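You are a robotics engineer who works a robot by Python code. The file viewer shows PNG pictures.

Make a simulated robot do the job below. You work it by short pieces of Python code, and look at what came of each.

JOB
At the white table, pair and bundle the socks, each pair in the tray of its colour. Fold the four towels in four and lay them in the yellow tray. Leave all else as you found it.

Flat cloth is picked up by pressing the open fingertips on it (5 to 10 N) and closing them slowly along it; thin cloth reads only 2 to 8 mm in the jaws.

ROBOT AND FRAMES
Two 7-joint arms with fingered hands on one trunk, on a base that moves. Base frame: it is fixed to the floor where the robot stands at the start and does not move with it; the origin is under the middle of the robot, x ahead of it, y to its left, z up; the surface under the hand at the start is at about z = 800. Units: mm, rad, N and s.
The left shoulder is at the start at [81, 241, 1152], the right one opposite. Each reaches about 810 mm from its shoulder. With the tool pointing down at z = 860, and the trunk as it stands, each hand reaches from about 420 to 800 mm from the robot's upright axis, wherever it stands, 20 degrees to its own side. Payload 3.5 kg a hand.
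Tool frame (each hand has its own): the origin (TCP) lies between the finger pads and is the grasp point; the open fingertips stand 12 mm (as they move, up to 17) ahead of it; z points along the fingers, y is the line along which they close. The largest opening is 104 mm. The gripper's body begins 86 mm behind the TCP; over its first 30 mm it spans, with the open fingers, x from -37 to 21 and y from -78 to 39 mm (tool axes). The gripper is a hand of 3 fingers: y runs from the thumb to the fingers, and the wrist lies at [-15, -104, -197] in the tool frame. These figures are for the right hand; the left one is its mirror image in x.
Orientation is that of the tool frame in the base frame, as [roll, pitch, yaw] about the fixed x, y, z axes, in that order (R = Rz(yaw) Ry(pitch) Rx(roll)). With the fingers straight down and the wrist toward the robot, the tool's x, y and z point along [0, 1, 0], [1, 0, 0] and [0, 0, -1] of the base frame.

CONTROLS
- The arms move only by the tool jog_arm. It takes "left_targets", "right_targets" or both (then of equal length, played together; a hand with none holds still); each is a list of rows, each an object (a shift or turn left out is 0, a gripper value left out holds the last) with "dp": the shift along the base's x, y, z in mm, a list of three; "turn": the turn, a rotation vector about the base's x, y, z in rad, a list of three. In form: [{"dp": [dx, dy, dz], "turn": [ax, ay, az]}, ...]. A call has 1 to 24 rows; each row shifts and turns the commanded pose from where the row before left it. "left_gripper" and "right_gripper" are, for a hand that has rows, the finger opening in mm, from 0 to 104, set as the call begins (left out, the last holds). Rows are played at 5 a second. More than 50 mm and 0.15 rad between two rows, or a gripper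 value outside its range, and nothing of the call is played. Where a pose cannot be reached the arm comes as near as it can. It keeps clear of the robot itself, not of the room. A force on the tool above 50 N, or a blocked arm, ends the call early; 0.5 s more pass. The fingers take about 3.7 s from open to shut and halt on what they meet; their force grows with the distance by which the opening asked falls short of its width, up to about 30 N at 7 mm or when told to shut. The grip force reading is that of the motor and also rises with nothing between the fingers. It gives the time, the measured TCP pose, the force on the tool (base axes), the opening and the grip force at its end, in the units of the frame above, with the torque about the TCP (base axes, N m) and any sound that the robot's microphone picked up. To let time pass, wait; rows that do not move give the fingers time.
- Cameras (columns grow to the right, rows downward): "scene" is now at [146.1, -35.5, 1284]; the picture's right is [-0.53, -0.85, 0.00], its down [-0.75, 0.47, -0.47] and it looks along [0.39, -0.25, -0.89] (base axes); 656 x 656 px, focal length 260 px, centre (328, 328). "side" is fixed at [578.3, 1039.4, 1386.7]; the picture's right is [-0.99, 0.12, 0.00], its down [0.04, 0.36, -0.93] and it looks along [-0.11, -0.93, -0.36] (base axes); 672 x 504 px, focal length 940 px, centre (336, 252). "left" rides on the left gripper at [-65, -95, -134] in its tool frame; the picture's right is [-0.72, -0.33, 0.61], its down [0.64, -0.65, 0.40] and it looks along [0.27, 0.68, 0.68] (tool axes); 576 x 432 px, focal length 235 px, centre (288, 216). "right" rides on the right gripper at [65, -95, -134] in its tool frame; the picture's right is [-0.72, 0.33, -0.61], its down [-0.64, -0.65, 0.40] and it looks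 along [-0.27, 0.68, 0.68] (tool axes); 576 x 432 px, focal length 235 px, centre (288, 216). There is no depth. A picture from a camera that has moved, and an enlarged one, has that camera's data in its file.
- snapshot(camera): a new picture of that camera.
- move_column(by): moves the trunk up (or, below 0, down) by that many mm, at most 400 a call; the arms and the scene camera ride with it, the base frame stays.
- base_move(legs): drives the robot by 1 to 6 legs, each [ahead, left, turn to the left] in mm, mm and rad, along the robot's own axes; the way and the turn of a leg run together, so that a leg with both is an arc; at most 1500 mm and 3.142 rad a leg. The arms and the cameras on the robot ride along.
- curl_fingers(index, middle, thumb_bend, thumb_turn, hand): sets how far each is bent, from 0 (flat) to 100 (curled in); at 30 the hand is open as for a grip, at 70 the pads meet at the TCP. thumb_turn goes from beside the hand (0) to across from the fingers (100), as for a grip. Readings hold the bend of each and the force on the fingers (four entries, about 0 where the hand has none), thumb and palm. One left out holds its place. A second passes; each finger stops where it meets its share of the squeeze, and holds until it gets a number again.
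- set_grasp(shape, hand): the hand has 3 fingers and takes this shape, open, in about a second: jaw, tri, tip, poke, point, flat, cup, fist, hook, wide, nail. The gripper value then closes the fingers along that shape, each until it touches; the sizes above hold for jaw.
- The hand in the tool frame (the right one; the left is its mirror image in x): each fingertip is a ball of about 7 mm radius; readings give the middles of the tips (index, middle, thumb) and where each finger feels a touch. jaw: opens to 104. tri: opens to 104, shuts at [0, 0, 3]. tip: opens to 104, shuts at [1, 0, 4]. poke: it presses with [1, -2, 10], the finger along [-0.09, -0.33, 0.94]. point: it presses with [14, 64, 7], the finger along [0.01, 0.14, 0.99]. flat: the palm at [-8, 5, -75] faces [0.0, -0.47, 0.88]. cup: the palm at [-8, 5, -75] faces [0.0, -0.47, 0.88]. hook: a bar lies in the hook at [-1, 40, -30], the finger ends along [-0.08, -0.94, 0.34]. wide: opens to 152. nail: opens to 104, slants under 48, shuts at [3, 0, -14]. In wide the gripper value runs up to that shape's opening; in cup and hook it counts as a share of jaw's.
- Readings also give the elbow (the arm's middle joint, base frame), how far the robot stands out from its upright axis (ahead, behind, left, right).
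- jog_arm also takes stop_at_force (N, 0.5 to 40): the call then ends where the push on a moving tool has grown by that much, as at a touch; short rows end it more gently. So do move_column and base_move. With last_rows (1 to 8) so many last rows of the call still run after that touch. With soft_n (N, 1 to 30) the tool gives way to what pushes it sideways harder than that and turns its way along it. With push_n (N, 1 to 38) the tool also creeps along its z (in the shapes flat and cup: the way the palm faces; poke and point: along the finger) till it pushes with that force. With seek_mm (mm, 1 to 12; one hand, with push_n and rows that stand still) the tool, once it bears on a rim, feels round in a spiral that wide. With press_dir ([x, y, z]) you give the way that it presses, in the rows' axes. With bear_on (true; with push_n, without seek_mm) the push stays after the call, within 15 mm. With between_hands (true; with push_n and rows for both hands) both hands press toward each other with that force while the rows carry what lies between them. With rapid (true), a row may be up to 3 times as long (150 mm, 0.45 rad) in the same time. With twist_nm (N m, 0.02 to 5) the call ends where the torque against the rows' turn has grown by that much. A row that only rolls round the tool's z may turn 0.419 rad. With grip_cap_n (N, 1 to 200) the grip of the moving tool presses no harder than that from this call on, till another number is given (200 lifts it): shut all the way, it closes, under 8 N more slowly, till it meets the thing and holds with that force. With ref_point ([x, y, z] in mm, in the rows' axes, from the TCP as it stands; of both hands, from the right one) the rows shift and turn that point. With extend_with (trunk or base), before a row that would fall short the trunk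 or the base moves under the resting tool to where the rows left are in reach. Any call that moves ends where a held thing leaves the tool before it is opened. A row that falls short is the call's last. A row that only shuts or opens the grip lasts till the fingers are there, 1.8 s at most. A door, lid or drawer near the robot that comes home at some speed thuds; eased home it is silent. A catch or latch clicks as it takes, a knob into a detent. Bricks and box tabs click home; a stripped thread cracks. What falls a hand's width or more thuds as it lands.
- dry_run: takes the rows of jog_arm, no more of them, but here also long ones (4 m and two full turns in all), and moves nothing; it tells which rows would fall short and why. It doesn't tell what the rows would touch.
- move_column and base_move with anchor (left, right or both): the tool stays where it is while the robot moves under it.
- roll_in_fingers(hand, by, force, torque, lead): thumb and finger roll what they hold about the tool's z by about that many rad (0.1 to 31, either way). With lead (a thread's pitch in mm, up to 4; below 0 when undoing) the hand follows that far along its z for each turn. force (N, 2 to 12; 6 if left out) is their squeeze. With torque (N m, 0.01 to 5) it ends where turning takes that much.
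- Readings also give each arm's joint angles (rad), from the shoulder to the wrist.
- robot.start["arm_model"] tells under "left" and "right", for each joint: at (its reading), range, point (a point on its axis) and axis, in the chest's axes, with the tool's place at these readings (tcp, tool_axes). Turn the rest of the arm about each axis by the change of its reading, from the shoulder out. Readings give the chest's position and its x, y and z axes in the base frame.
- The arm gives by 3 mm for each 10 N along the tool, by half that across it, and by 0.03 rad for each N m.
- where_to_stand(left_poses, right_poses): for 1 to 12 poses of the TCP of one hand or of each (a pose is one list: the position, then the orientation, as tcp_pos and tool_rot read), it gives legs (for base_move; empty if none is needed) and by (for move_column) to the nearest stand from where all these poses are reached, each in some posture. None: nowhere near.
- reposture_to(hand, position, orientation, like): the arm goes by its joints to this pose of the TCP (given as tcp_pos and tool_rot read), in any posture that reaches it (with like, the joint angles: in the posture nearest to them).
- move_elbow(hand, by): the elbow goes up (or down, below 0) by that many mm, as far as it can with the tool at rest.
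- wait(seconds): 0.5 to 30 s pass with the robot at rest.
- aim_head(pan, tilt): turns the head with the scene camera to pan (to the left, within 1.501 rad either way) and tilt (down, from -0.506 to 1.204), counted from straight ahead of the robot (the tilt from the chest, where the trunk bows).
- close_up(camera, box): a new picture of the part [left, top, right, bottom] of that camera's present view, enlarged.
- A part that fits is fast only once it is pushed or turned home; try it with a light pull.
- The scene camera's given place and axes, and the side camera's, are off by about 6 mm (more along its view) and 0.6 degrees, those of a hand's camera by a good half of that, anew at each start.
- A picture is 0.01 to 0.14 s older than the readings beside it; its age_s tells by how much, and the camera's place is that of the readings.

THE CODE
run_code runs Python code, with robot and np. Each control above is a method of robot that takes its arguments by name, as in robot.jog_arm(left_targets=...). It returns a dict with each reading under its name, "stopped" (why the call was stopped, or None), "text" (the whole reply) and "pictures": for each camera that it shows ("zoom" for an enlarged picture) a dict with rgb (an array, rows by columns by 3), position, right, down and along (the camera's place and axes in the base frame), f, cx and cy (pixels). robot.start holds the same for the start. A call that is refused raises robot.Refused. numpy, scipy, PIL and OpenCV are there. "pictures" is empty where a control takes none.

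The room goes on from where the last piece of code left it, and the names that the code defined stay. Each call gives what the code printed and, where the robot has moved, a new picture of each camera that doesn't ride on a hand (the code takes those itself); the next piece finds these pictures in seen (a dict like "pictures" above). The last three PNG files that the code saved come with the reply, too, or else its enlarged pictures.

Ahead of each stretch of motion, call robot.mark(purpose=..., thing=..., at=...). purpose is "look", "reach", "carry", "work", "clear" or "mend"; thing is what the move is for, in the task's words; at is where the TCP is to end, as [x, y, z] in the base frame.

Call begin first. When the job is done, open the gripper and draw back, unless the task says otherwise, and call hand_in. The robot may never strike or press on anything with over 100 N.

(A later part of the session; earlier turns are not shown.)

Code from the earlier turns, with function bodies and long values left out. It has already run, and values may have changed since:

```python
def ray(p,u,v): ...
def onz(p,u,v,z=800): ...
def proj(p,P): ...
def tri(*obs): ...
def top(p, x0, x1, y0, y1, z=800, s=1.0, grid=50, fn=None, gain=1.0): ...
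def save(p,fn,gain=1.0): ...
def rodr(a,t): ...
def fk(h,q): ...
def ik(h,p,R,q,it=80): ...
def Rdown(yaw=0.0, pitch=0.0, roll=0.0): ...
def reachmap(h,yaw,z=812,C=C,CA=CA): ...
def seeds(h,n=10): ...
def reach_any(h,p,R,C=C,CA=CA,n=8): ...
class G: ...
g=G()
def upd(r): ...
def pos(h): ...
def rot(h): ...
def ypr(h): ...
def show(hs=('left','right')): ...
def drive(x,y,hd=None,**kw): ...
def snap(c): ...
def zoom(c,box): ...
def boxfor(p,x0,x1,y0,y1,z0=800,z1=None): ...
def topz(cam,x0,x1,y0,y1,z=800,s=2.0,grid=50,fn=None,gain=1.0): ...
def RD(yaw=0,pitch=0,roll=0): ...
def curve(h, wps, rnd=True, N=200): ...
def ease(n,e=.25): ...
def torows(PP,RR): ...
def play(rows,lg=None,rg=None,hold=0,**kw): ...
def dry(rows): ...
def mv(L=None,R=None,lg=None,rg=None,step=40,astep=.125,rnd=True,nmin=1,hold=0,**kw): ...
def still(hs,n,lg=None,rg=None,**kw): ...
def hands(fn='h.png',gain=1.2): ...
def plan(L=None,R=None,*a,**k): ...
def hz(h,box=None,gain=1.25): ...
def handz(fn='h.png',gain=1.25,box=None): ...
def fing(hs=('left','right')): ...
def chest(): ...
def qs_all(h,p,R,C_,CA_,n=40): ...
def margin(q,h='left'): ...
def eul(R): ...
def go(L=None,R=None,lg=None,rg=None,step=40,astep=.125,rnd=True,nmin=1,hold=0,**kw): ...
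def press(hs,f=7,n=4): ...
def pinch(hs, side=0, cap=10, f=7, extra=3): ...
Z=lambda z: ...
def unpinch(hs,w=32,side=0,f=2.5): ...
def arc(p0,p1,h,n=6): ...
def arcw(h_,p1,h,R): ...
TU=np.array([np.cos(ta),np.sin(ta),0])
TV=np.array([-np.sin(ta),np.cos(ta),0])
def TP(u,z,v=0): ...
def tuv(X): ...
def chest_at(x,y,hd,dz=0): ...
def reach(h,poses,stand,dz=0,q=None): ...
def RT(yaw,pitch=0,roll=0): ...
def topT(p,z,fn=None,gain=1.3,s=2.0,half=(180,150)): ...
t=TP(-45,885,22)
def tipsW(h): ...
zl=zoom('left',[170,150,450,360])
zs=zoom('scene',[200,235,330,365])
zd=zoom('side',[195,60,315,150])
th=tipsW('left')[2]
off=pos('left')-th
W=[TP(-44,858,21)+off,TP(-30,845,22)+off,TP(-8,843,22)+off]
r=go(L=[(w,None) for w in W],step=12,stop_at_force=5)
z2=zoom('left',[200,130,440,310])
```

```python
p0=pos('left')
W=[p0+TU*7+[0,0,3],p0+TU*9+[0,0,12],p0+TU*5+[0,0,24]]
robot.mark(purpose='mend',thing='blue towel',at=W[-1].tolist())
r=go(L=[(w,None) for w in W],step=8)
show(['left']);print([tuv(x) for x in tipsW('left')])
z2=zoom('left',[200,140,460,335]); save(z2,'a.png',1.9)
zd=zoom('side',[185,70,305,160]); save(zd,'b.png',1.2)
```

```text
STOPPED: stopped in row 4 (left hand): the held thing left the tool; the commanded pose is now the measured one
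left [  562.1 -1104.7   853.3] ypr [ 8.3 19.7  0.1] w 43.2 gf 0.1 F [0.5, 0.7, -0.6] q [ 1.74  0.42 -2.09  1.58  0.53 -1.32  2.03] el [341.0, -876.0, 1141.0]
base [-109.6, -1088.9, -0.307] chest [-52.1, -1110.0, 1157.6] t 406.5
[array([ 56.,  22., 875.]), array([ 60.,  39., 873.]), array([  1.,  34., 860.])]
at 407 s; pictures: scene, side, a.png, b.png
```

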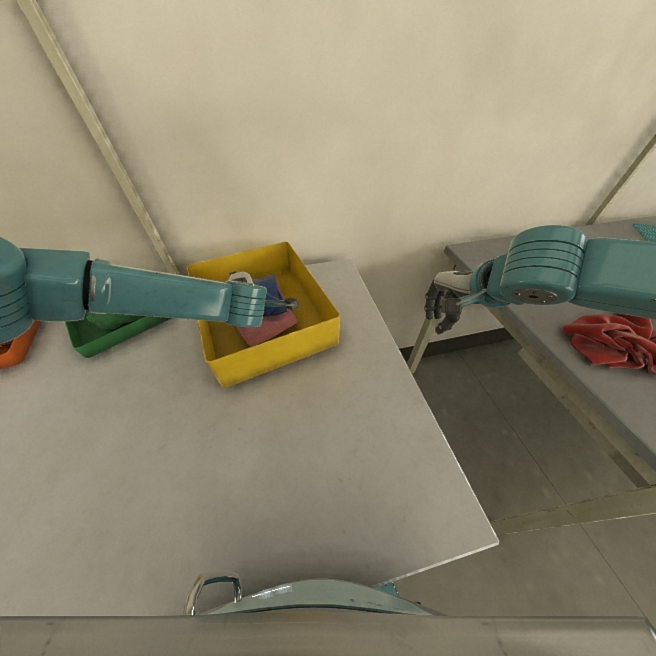

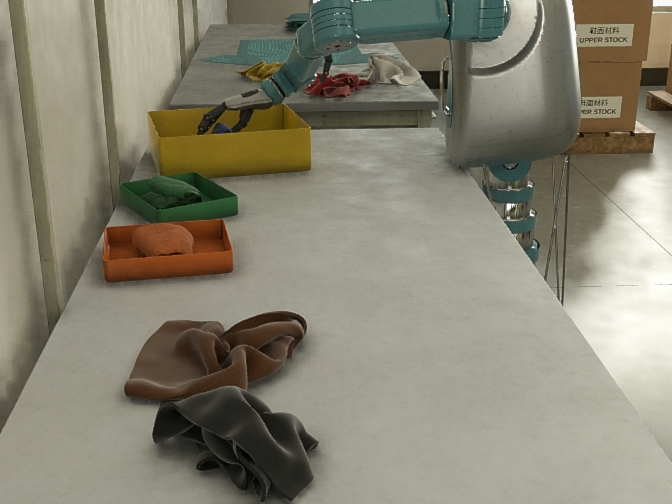

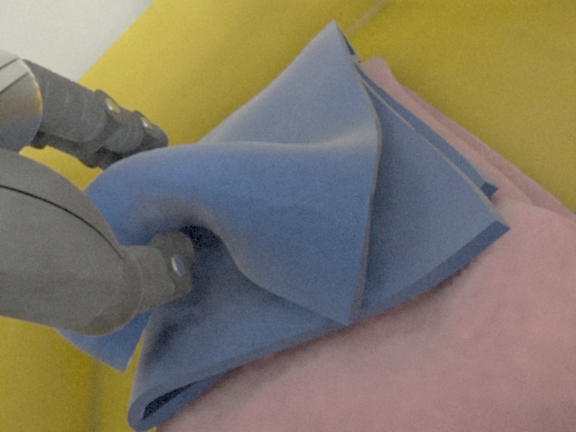

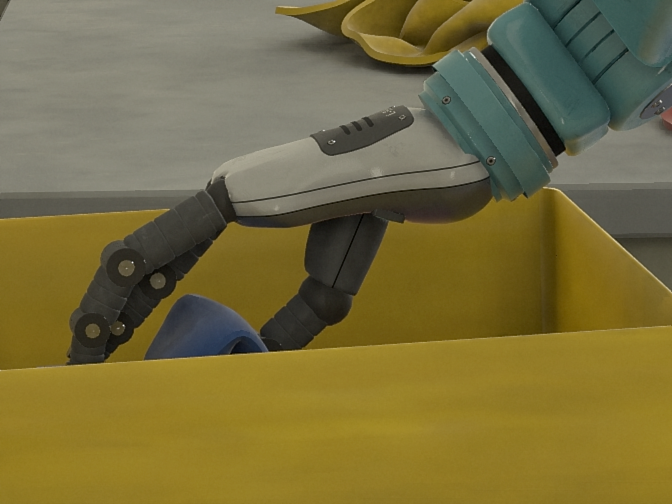

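```python
fing(['left'])
ims=[zoom('left',[245,205,345,280]) for _ in range(4)]
z3=dict(ims[0]); z3['rgb']=np.mean([i['rgb'] for i in ims],0).astype('u1'); save(z3,'a.png',2.6)
pr=snap('right'); save(pr,'b.png',1.4)
print(g.r['text'][:1500])
```

```text
left gap 58.0 [[-7.3, 64.7, -0.2], [10.0, 67.2, 3.2], [4.9, 8.0, -4.3]] bend [26.0, 25.0, 81.0, 100.0] ff [0.1, 0.1, 0.1, 0.0, 0.1, 0.0] gf 0.1 w 43.2
clock: 406.5
left_tcp_pos: [562.1, -1104.7, 853.3]
left_tool_rot: [2.798, -0.002, 1.715]
left_ft_force: [0.5, 0.7, -0.6]
left_moment: [-0.08, -0.01, -0.1]
left_gripper_width: 43.2
left_grasp_force: 0.1
left_shape: fingers
left_bend: [26.0, 25.0, 81.0, 100.0]
left_finger forces: [0.1, 0.1, 0.1, 0.0, 0.1, 0.0]
left_fingertips: [[-7.3, 64.7, -0.2], [10.0, 67.2, 3.2], [4.9, 8.0, -4.3]]
left_joint angles: [1.745, 0.421, -2.089, 1.576, 0.532, -1.321, 2.028]
left_elbow: [341.0, -876.0, 1141.0]
right_tcp_pos: [320.3, -1454.6, 930.9]
right_tool_rot: [3.14, 0.0, 1.36]
right_ft_force: [0.3, 0.4, 0.1]
right_moment: [-0.05, 0.05, -0.01]
right_gripper_width: 20.9
right_grasp_force: 0.0
right_shape: jaw
right_bend: [61.0, 61.0, 62.0, 100.0]
right_finger forces: [0.0, 0.1, 0.0, 0.0, 0.0, 0.1]
right_fingertips: [[5.4, 18.0, 3.9], [-11.0, 17.4, 4.1], [-0.2, -20.0, 3.2]]
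right_joint angles: [1.808, 0.993, -1.745, 2.11, 0.942, -1.15, 1.189]
right_elbow: [3.0, -1628.0, 1162.0]
left joints allow a turn about the tool's z of: [1.222, -1.571]
trunk travel left (down, up): [-252.0, 502.0]
robot x, y, heading: [-109.6, -1088.9, -0.307]
stands out: [720.0, 240.0, 420.0, 540.0]
chest position: [-52.1, -1110.0, 1157.6]
chest axes: [[0.9404, -0.2948, -0.1693], [0.2991, 0.9542, 0.0], [0.1616, -0.0507, 0.9856]]
head pan, tilt: [0.0, 0.848]
stopped in row 4 (left hand): the held thing left the tool; the commanded pose is now the measured one
at 407 s; pictures: a.png, b.png
```

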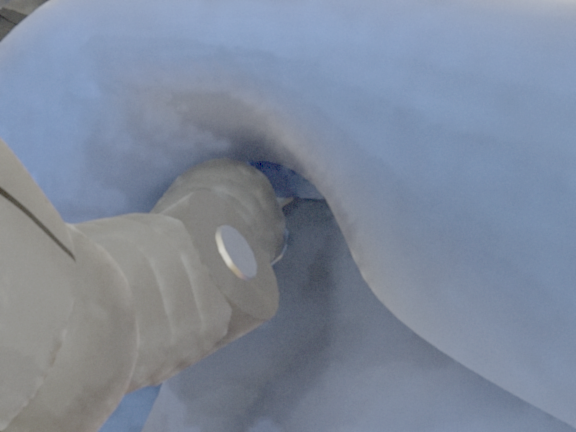

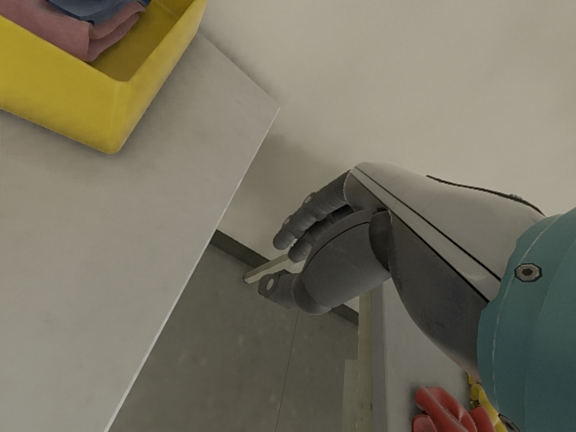

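```python
p0=pos('left')
W=[p0+TU*8-TV*6+[0,0,8],p0+TU*12-TV*9+[0,0,28]]
robot.mark(purpose='mend',thing='blue towel',at=W[-1].tolist())
r=go(L=[(w,None) for w in W],step=10)
show(['left']);fing(['left']);print([tuv(x) for x in tipsW('left')])
z2=zoom('left',[200,140,480,350]); save(z2,'a.png',1.9)
zd=zoom('side',[180,70,300,160]); save(zd,'b.png',1.2)
```

```text
left [  575.  -1111.4   881.2] ypr [ 8.3 19.7  0.1] w 40.2 gf 0.0 F [0.4, 0.3, -0.6] q [ 1.78  0.42 -2.05  1.55  0.58 -1.31  1.95] el [342.0, -878.0, 1153.0]
base [-109.6, -1088.9, -0.307] chest [-52.0, -1110.1, 1157.6] t 408.7
left gap 56.7 [[-7.3, 64.7, -0.2], [10.0, 67.2, 3.2], [-6.4, 9.3, -3.6]] bend [26.0, 25.0, 84.0, 100.0] ff [0.0, 0.0, 0.0, 0.1, 0.1, 0.0] gf 0.0 w 40.2
[array([ 68.,  13., 903.]), array([ 71.,  31., 901.]), array([ 15.,  14., 888.])]
at 409 s; pictures: scene, side, a.png, b.png
```

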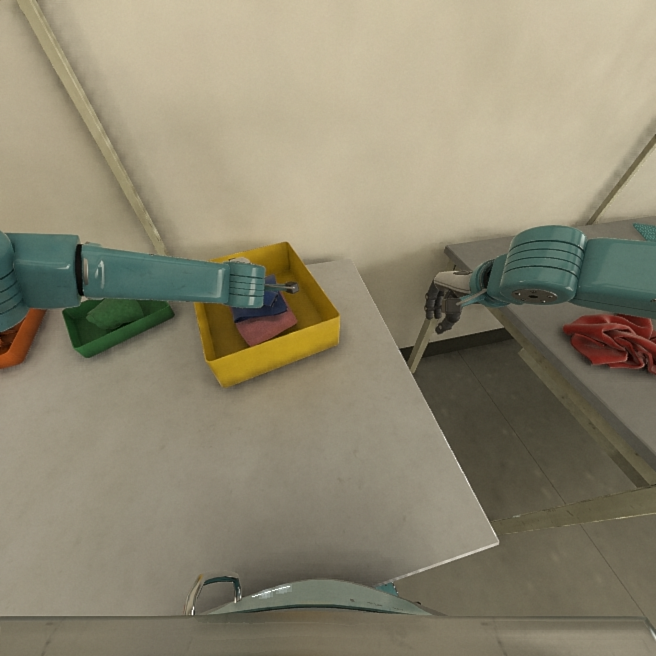

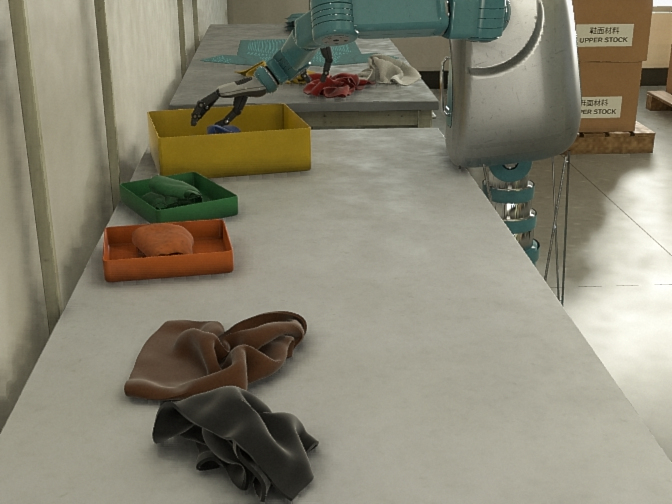

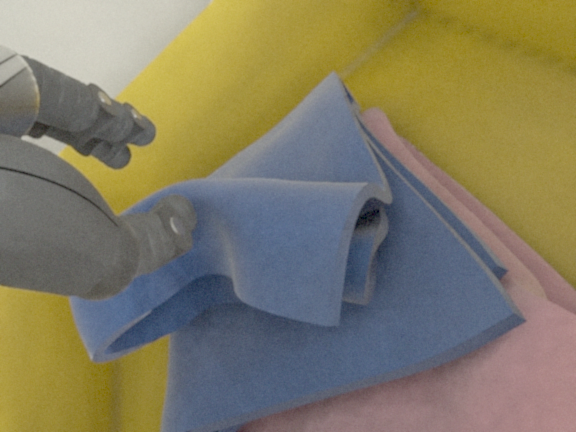

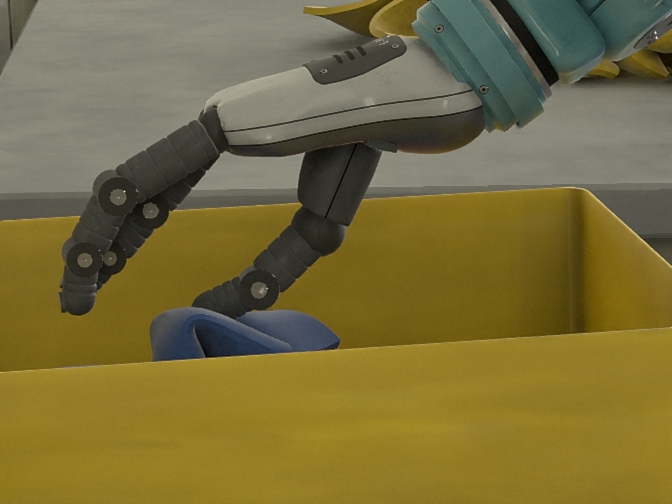

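```python
def zavg(c,box,n=4):
    ims=[zoom(c,box) for _ in range(n)]
    z=dict(ims[0]); z['rgb']=np.mean([i['rgb'] for i in ims],0).astype('u1'); return z
z3=zavg('left',[235,205,395,325]); save(z3,'a.png',2.0)
zs=zavg('scene',[220,260,310,350]); save(zs,'b.png',1.8)
th=tipsW('left')[2]; print(proj(z3,th)[0])
```

```text
[213.13438335 146.84748208]
at 409 s; pictures: a.png, b.png
```

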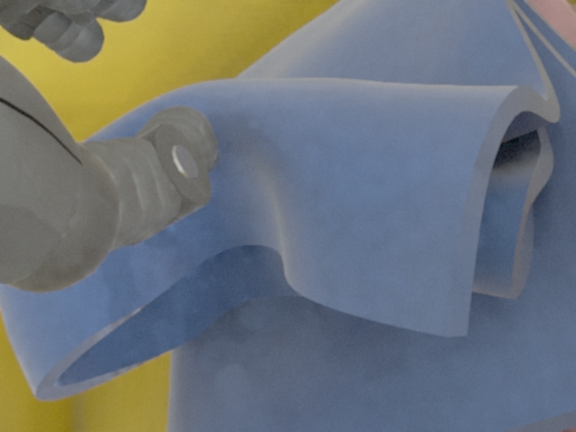

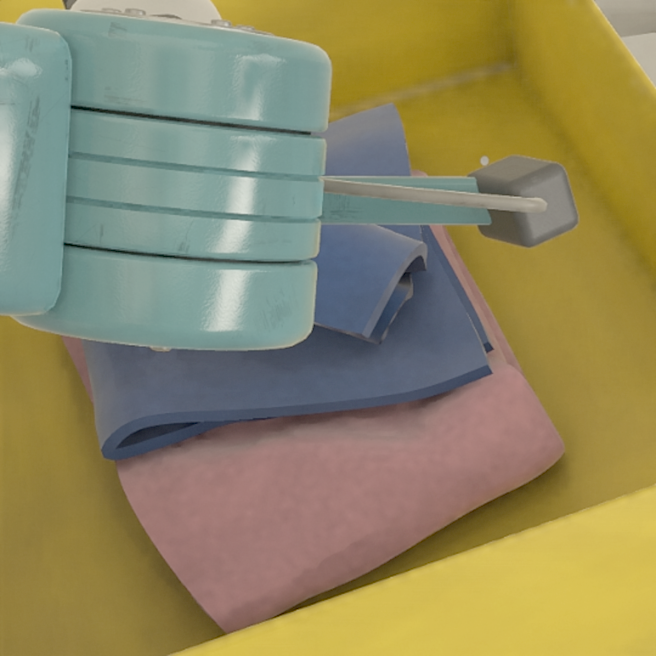

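```python
th=tipsW('left')[2]; off=pos('left')-th
W=[TP(-5,897,12)+off,TP(-45,892,5)+off,TP(-58,868,0)+off]
robot.mark(purpose='mend',thing='blue towel',at=W[-1].tolist())
r=go(L=[(w,None) for w in W],step=18)
show(['left']);fing(['left']);print([tuv(x) for x in tipsW('left')])
z4=zavg('left',[170,130,430,325]); save(z4,'a.png',1.9)
zd=zoom('side',[185,70,305,160]); save(zd,'b.png',1.2)
```

```text
left [  505.4 -1136.4   861.5] ypr [ 8.2 19.8  0.1] w 39.1 gf 0.1 F [0.5, 0.6, 0.2] q [ 1.75  0.35 -2.07  1.72  0.56 -1.51  2.12] el [341.0, -899.0, 1144.0]
base [-109.6, -1088.9, -0.307] chest [-52.2, -1110.1, 1158.0] t 410.9
left gap 55.2 [[-7.3, 64.7, -0.2], [10.0, 67.2, 3.2], [-6.5, 10.8, -5.3]] bend [26.0, 25.0, 84.0, 99.0] ff [0.0, 0.1, 0.1, 0.1, 0.0, 0.1] gf 0.1 w 39.1
[array([ -5.,  -1., 884.]), array([ -1.,  16., 881.]), array([-57.,  -0., 870.])]
at 411 s; pictures: scene, side, a.png, b.png
```

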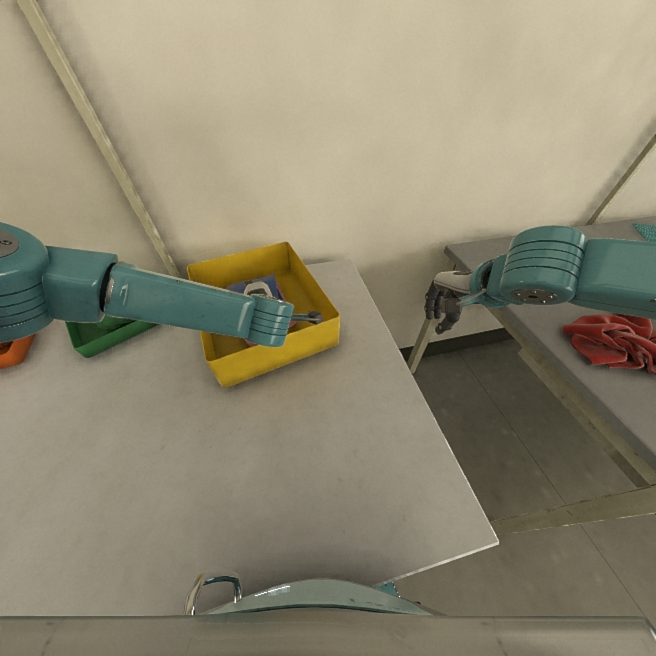

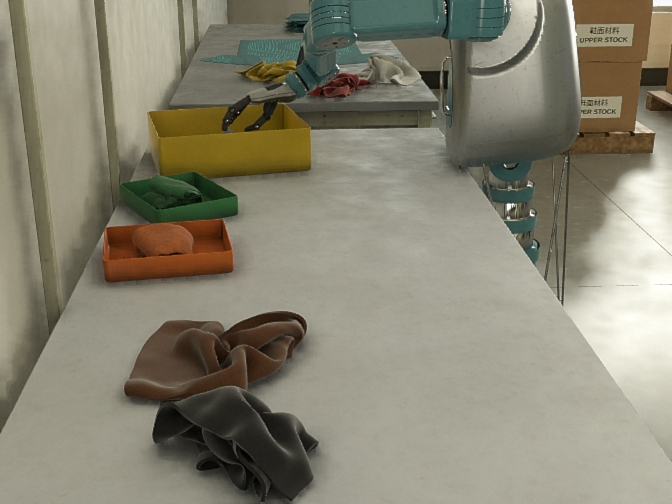

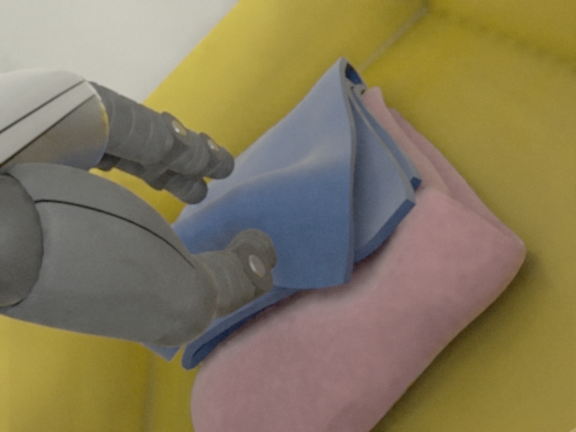

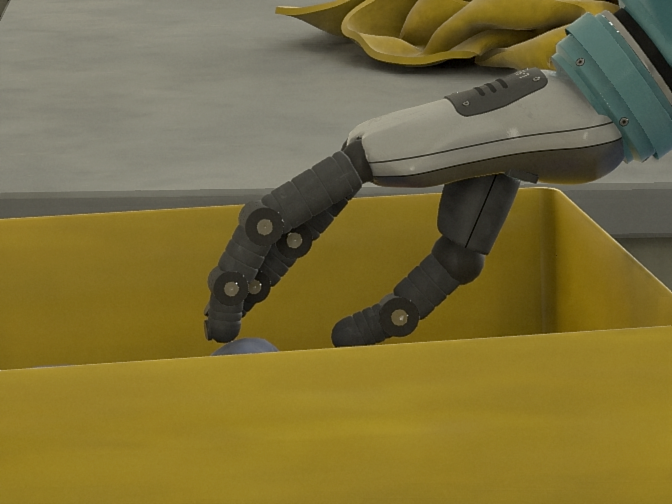

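```python
t=TP(-45,935,75)
robot.mark(purpose='look',thing='blue towel',at=t.tolist())
r=go(L=[(t,RT(8,15))],step=30)
z5=zavg('left',[240,160,500,355]); save(z5,'a.png',1.9)
zs=zavg('scene',[220,260,310,350]); save(zs,'b.png',1.8)
topT(z5,840,'c.png',1.7,s=2.5)
```

```text
at 412 s; pictures: scene, side, a.png, b.png, c.png
```

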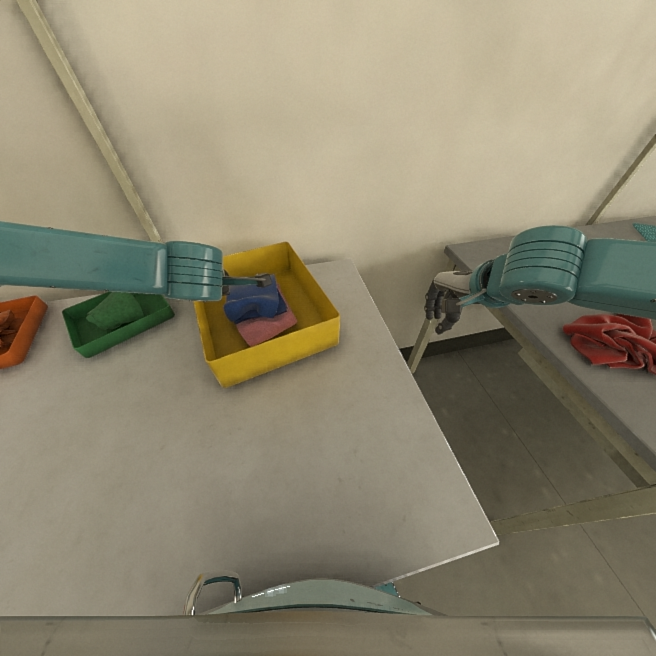

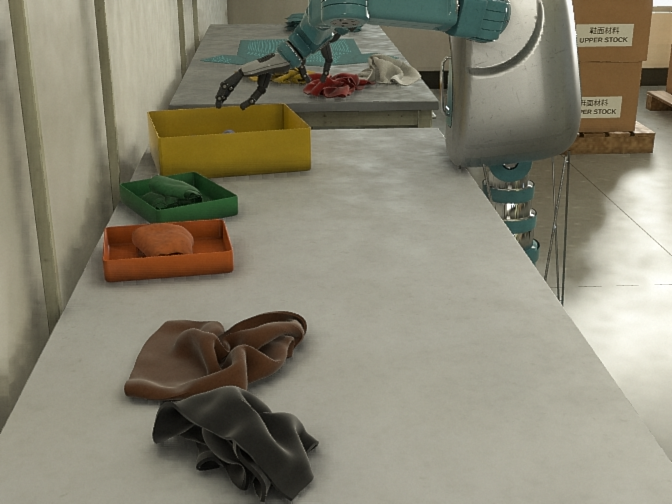

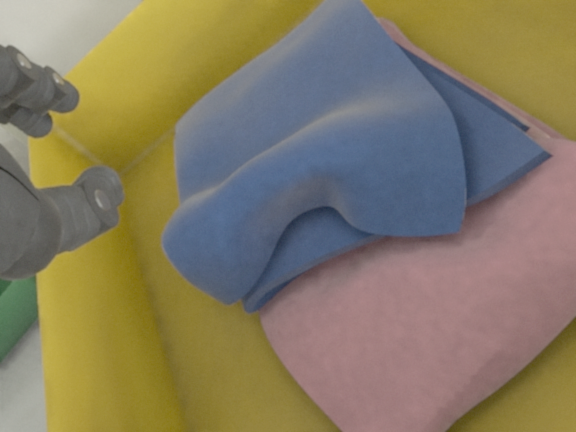

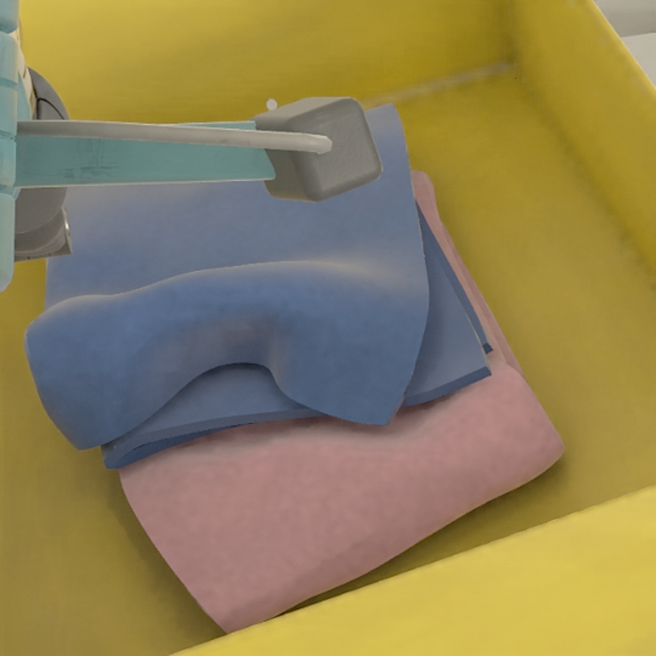

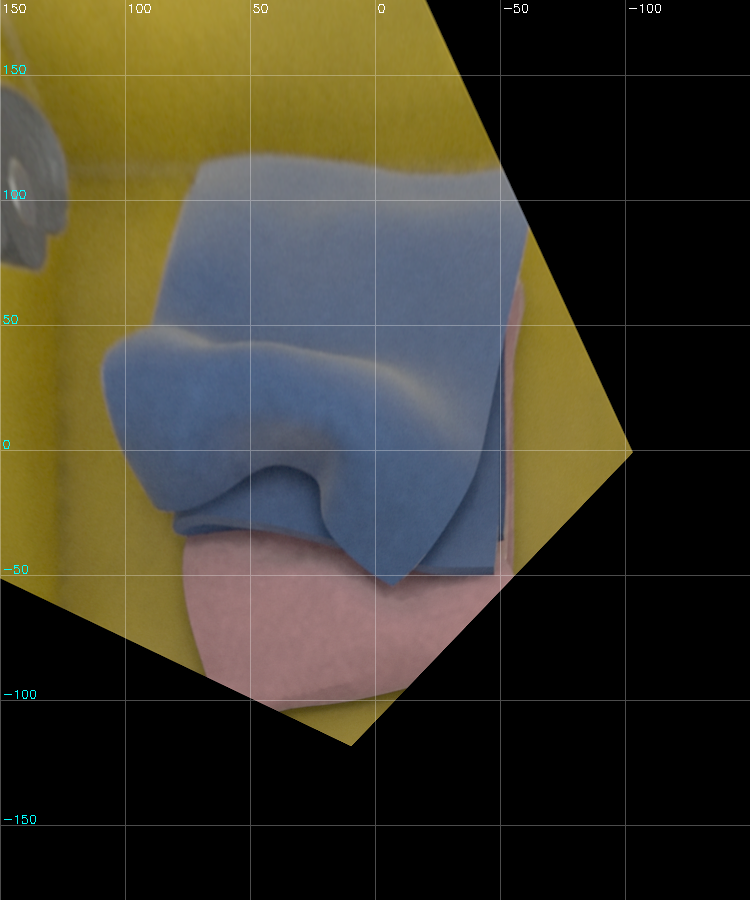

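```python
for n,a,b in [('Ltip',(230,304),(88,449)),('Rtip',(458,234),(388,424)),('notch',(325,207),(240,363)),('Rside',(352,225),(283,392)),('Lside',(272,258),(165,405)),('lowR',(552,156),(491,374)),('lowL',(250,312),(108,468)),('Lbulge',(163,240),(25,340))]:
    X,e=tri((z5,*a),(zs,*b)); print(n,tuv(X),e)
for yaw in (-80,-90,-100):
    rows=plan(L=[(TP(-20,900,35),RD(yaw)),(TP(-20,838,35),None)]); print(yaw,dry(rows)[:300])
    print(reach('left',[(TP(-30,920,50),RD(yaw/2)),(TP(-20,900,35),RD(yaw)),(TP(-20,838,35),RD(yaw))],(-109.6,-1088.9,-0.307)))
```

```text
Ltip [-17.  89. 832.] [0.2, 0.2]
Rtip [-49.  -6. 831.] [0.5, 0.5]
notch [ -1.  29. 831.] [3.7, 3.7]
Rside [-20.  22. 832.] [0.6, 0.6]
Lside [-10.  61. 833.] [0.9, 0.9]
lowR [-51. -45. 841.] [1.6, 1.6]
lowL [-20.  85. 823.] [0.6, 0.6]
Lbulge [ 12.  97. 862.] [0.9, 0.9]
-80 every row is in reach
left fingertips at the last pose, as now bent (base frame): [[550.0, -1166.0, 838.0], [569.0, -1165.0, 836.0], [541.0, -1112.0, 842.0]]
['ok(q4 1.61 m 0.40)', 'ok(q4 1.15 m 0.74)', 'ok(q4 1.07 m 0.72)']
-90 every row is in reach
left fingertips at the last pose, as now bent (base frame): [[539.0, -1166.0, 838.0], [557.0, -1168.0, 836.0], [539.0, -1111.0, 842.0]]
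['ok(q4 1.58 m 0.37)', 'ok(q4 1.00 m 0.64)', 'ok(q4 0.91 m 0.63)']
-100 every row is in reach
left fingertips at the last pose, as now bent (base frame): [[528.0, -1164.0, 838.0], [545.0, -1169.0, 835.0], [537.0, -1110.0, 842.0]]
['ok(q4 1.55 m 0.36)', 'ok(q4 0.82 m 0.58)', 'ok(q4 0.70 m 0.57)']
at 412 s; pictures: scene, side
```

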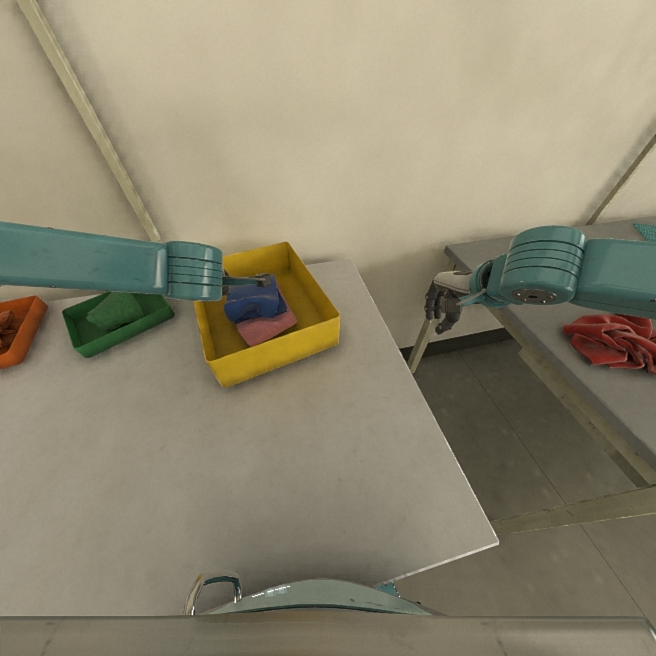

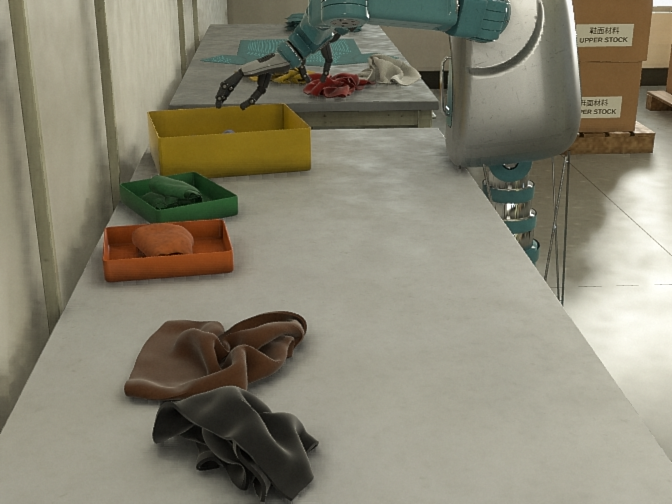

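```python
c=TP(-9,866,37)
robot.mark(purpose='mend',thing='blue towel',at=TP(-3,838,37).tolist())
r=go(L=[(TP(-20,925,48),RD(-60)),(TP(-10,890,37),RD(-98)),(c,None)],lg=58,step=30,astep=.14)
show(['left']);fing(['left']);print([tuv(x) for x in tipsW('left')])
z6=zavg('left',[150,140,430,350]); save(z6,'a.png',1.8)
zs=zavg('scene',[220,260,310,350]); save(zs,'b.png',1.8)
```

```text
left [  557.  -1097.6   866.1] ypr [-97.9   0.    0.3] w 57.7 gf 0.1 F [-0.2, 0.5, 1.0] q [ 1.59  0.44 -1.62  0.69  2.2  -1.18 -1.33] el [338.0, -874.0, 1111.0]
base [-109.6, -1088.9, -0.307] chest [-52.2, -1110.0, 1158.4] t 416.5
left gap 73.3 [[-5.6, 36.2, 4.8], [11.1, 36.0, 3.5], [-0.6, -37.2, 3.1]] bend [48.0, 48.0, 48.0, 100.0] ff [0.0, 0.1, 0.0, 0.0, 0.1, 0.0] gf 0.1 w 57.7
[array([-24.,   4., 861.]), array([ -8.,  -1., 863.]), array([  1.,  73., 863.])]
at 416 s; pictures: scene, side, a.png, b.png
```

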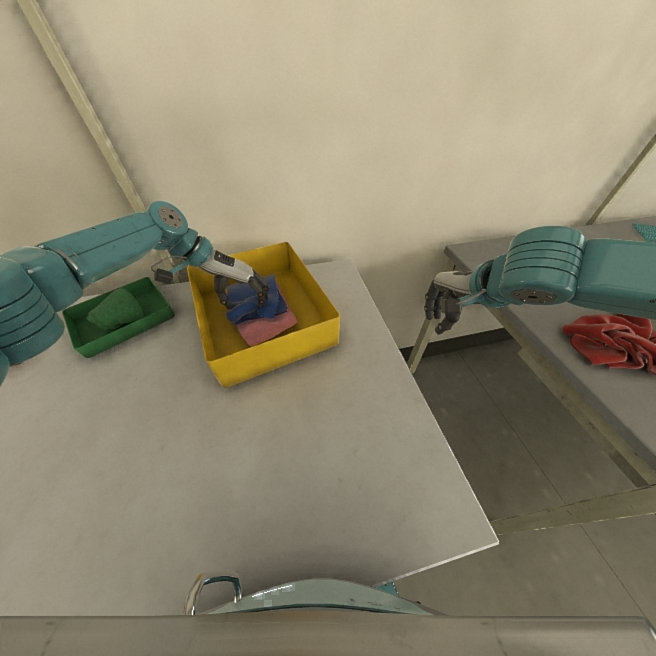

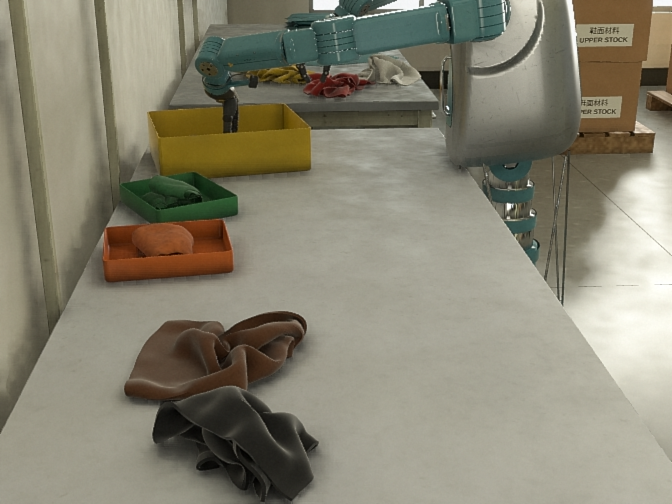

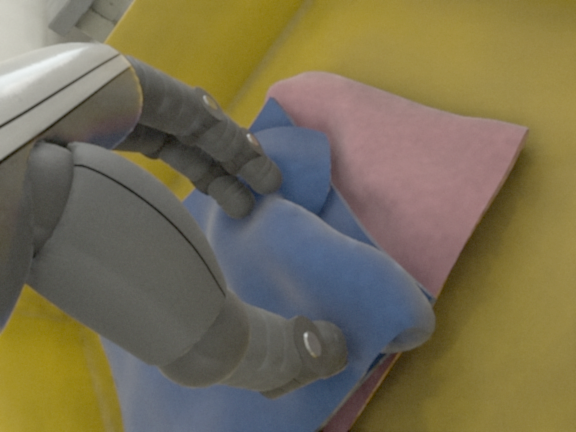

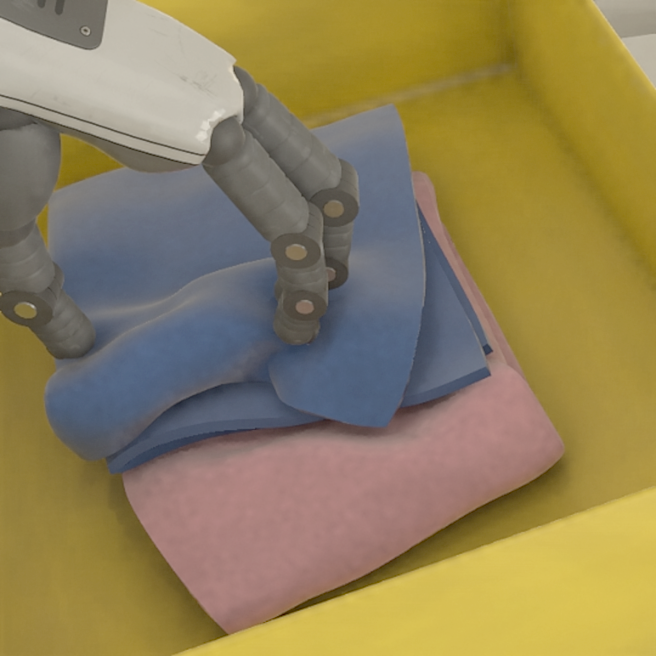

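```python
p0=pos('left')
W=[p0+TU*8-TV*2+[0,0,-7],p0+TU*30-TV*8+[0,0,-13]]
robot.mark(purpose='mend',thing='blue towel',at=W[-1].tolist())
r=go(L=[(w,None) for w in W],lg=78,step=7)
show(['left']);fing(['left']);print([tuv(x) for x in tipsW('left')])
z6=zavg('left',[150,140,430,350]); save(z6,'a.png',1.8)
zs=zavg('scene',[220,260,310,350]); save(zs,'b.png',1.8)
```

```text
Traceback (most recent call last):
  File "code118", line 4, in <module>
    r=go(L=[(w,None) for w in W],lg=78,step=7)
  File "code18", line 5, in go
    if 'short' in t: raise Exception(t)
                     ^^^^^^^^^^^^^^^^^^
Exception: left hand would fall short: row 5, 6 (row 5: the arm is stretched; short by 7.0 mm and 0.0 rad; the last pose is in reach with the trunk moved by -150.0 mm; with extend_with the robot looks for a place from which the rows are in reach)
left fingertips at the last pose, as now bent (base frame): [[577.0, -1136.0, 849.0], [594.0, -1138.0, 850.0], [593.0, -1064.0, 850.0]]
at 416 s; pictures: scene, side
```

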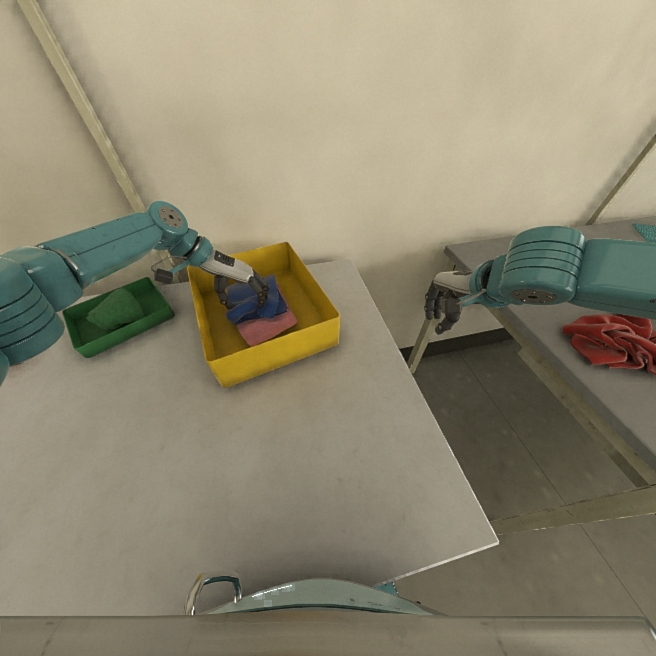

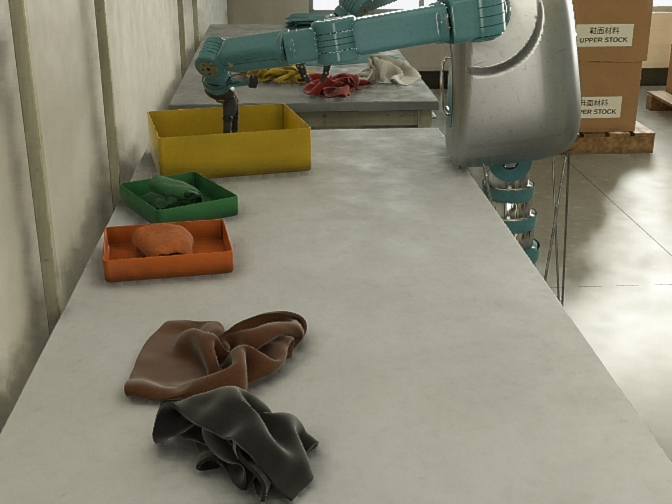

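```python
p0=pos('left')
W=[(p0+TU*8-TV*2+[0,0,-7],RT(-98,4)),(p0+TU*30-TV*8+[0,0,-13],RT(-98,13))]
robot.mark(purpose='mend',thing='blue towel',at=W[-1][0].tolist())
r=go(L=W,lg=78,step=7)
show(['left']);fing(['left']);print([tuv(x) for x in tipsW('left')])
z6=zavg('left',[150,140,430,350]); save(z6,'a.png',1.8)
zs=zavg('scene',[220,260,310,350]); save(zs,'b.png',1.8)
```

```text
left [  587.5 -1100.8   854.1] ypr [-98.6  -3.7  12.5] w 77.3 gf 0.1 F [-0.8, 0.5, 1.4] q [ 1.62  0.47 -1.71  0.82  2.13 -0.94 -1.35] el [338.0, -864.0, 1115.0]
base [-109.6, -1088.9, -0.307] chest [-52.2, -1110.0, 1157.8] t 418.3
left gap 92.3 [[-5.2, 46.4, 3.7], [11.6, 46.1, 4.5], [0.0, -46.1, 2.9]] bend [40.0, 40.0, 40.0, 99.0] ff [0.1, 0.1, 0.0, 0.1, 0.0, 0.0] gf 0.1 w 77.3
[array([  4., -14., 846.]), array([ 20., -18., 849.]), array([ 35.,  74., 854.])]
at 419 s; pictures: scene, side, a.png, b.png
```

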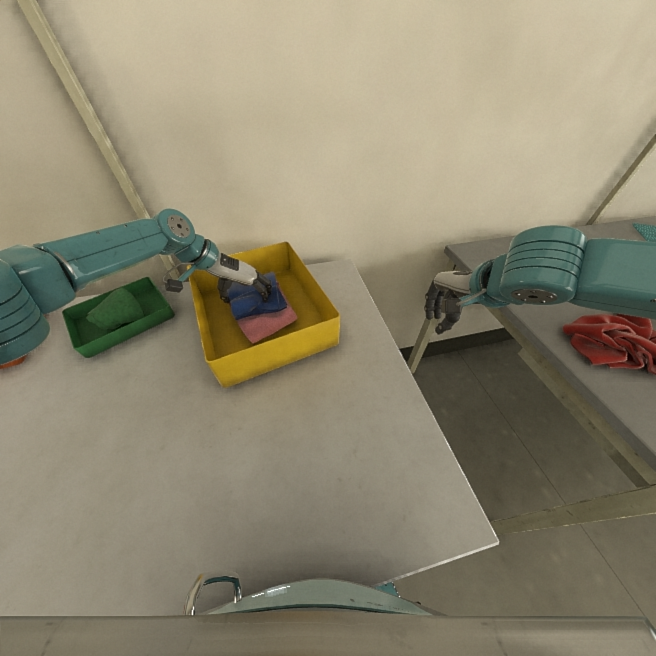

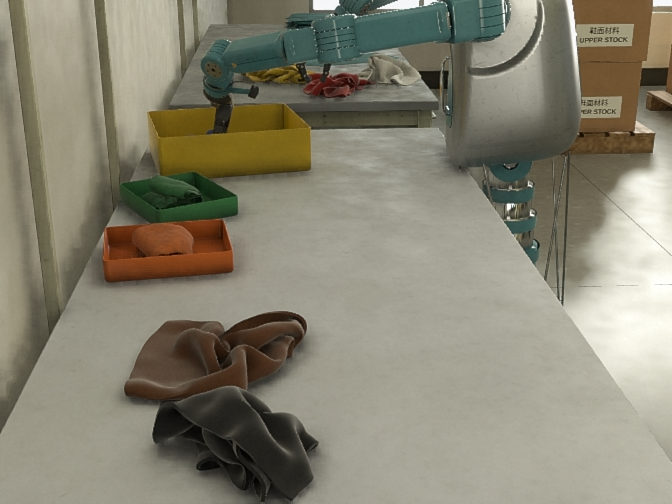

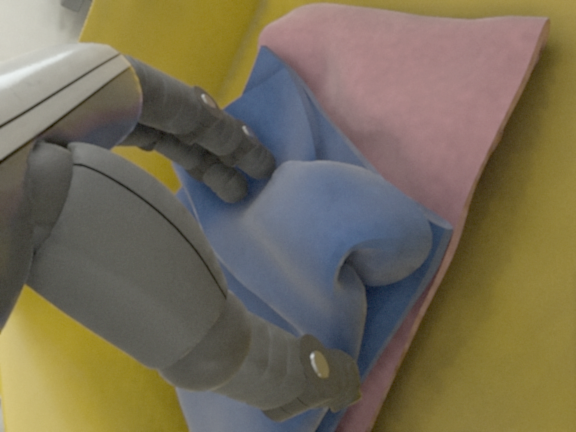

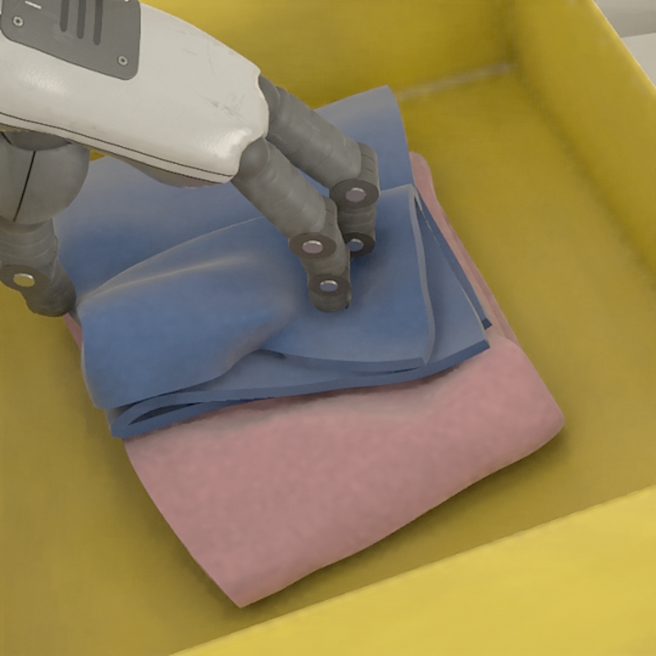

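```python
p0=pos('left')
W=[(p0+[0,0,22],None),(TP(-20,900,35),RT(-85,5))]
robot.mark(purpose='mend',thing='blue towel',at=W[-1][0].tolist())
r=go(L=W,step=15)
z6=zavg('left',[190,140,510,380]); save(z6,'a.png',1.8)
zs=zavg('scene',[220,260,310,350]); save(zs,'b.png',1.8)
topT(z6,840,'c.png',1.7,s=2.5)
```

```text
at 420 s; pictures: scene, side, a.png, b.png, c.png
```

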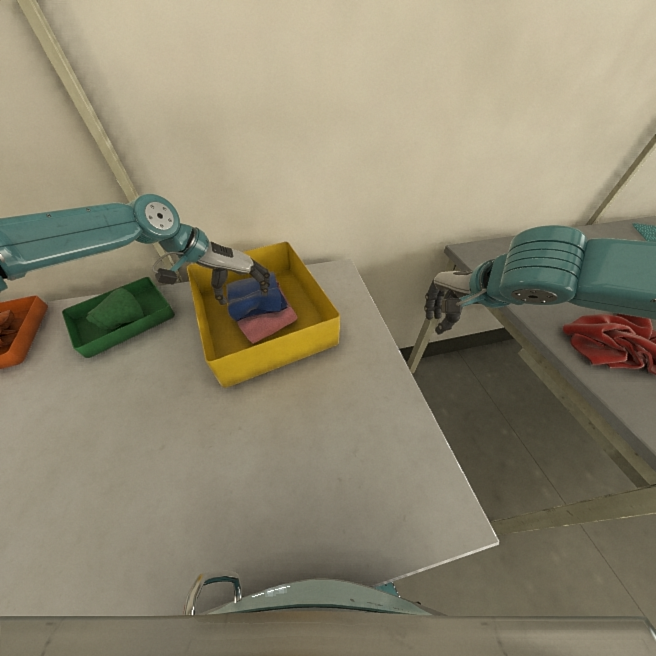

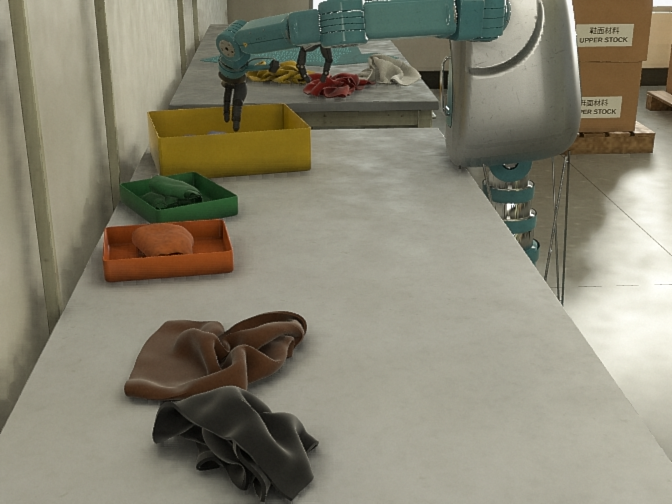

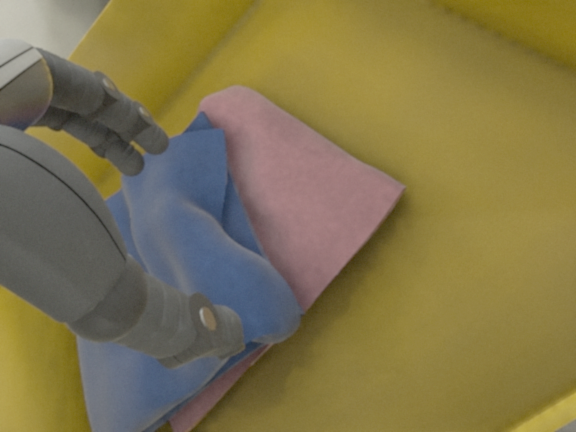

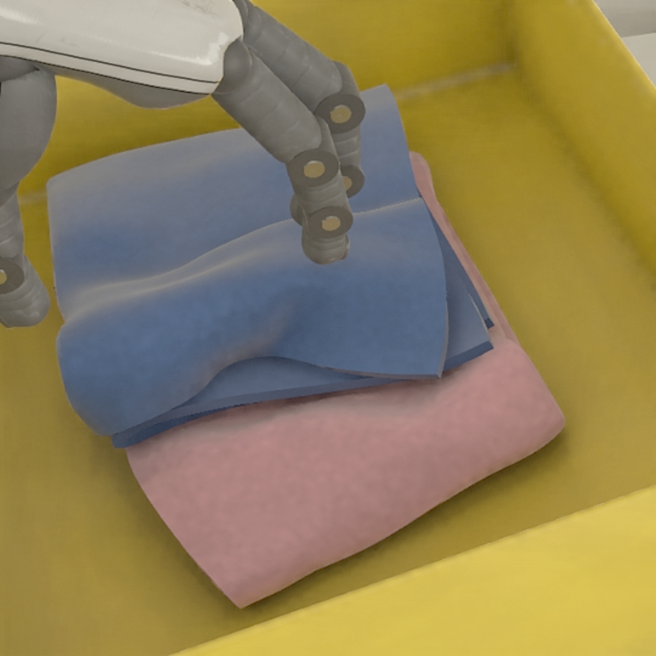

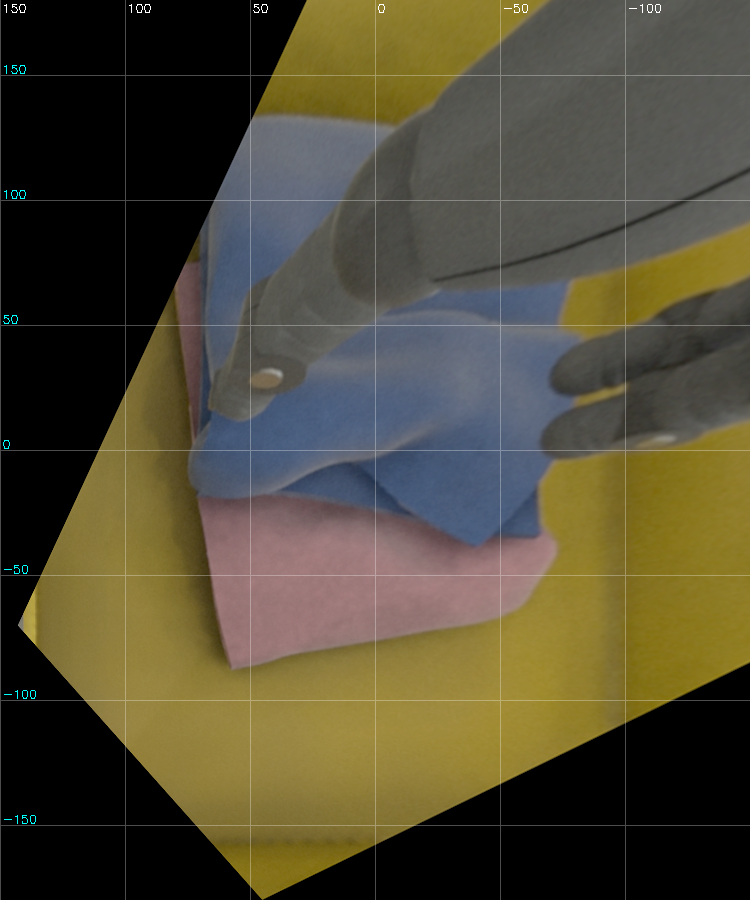

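```python
t=TP(35,888,10)
robot.mark(purpose='mend',thing='blue towel',at=t.tolist())
r=go(L=[(TP(0,915,25),RT(-40,5)),(t,RT(12,5))],lg=46,step=30,astep=.14)
show(['left']);print([tuv(x) for x in tipsW('left')])
z7=zavg('left',[190,160,490,385]); save(z7,'a.png',1.8)
zd=zavg('side',[185,95,275,162]); save(zd,'b.png',1.2)
topT(z7,845,'c.png',1.7,s=2.5);print(tuv(z7['position']))
```

```text
left [  604.6 -1117.5   887.2] ypr [12.2  5.  -0.3] w 46.2 gf 0.0 F [-0.1, -0.2, 0.5] q [ 1.85  0.32 -2.07  1.2   1.05 -1.12  1.66] el [340.0, -907.0, 1172.0]
base [-109.6, -1088.9, -0.307] chest [-52.0, -1110.1, 1157.7] t 423.6
[array([ 66.,   7., 886.]), array([ 65.,  24., 886.]), array([  5.,   9., 882.])]
[ -67.  -61. 1014.]
at 424 s; pictures: scene, side, a.png, b.png, c.png
```

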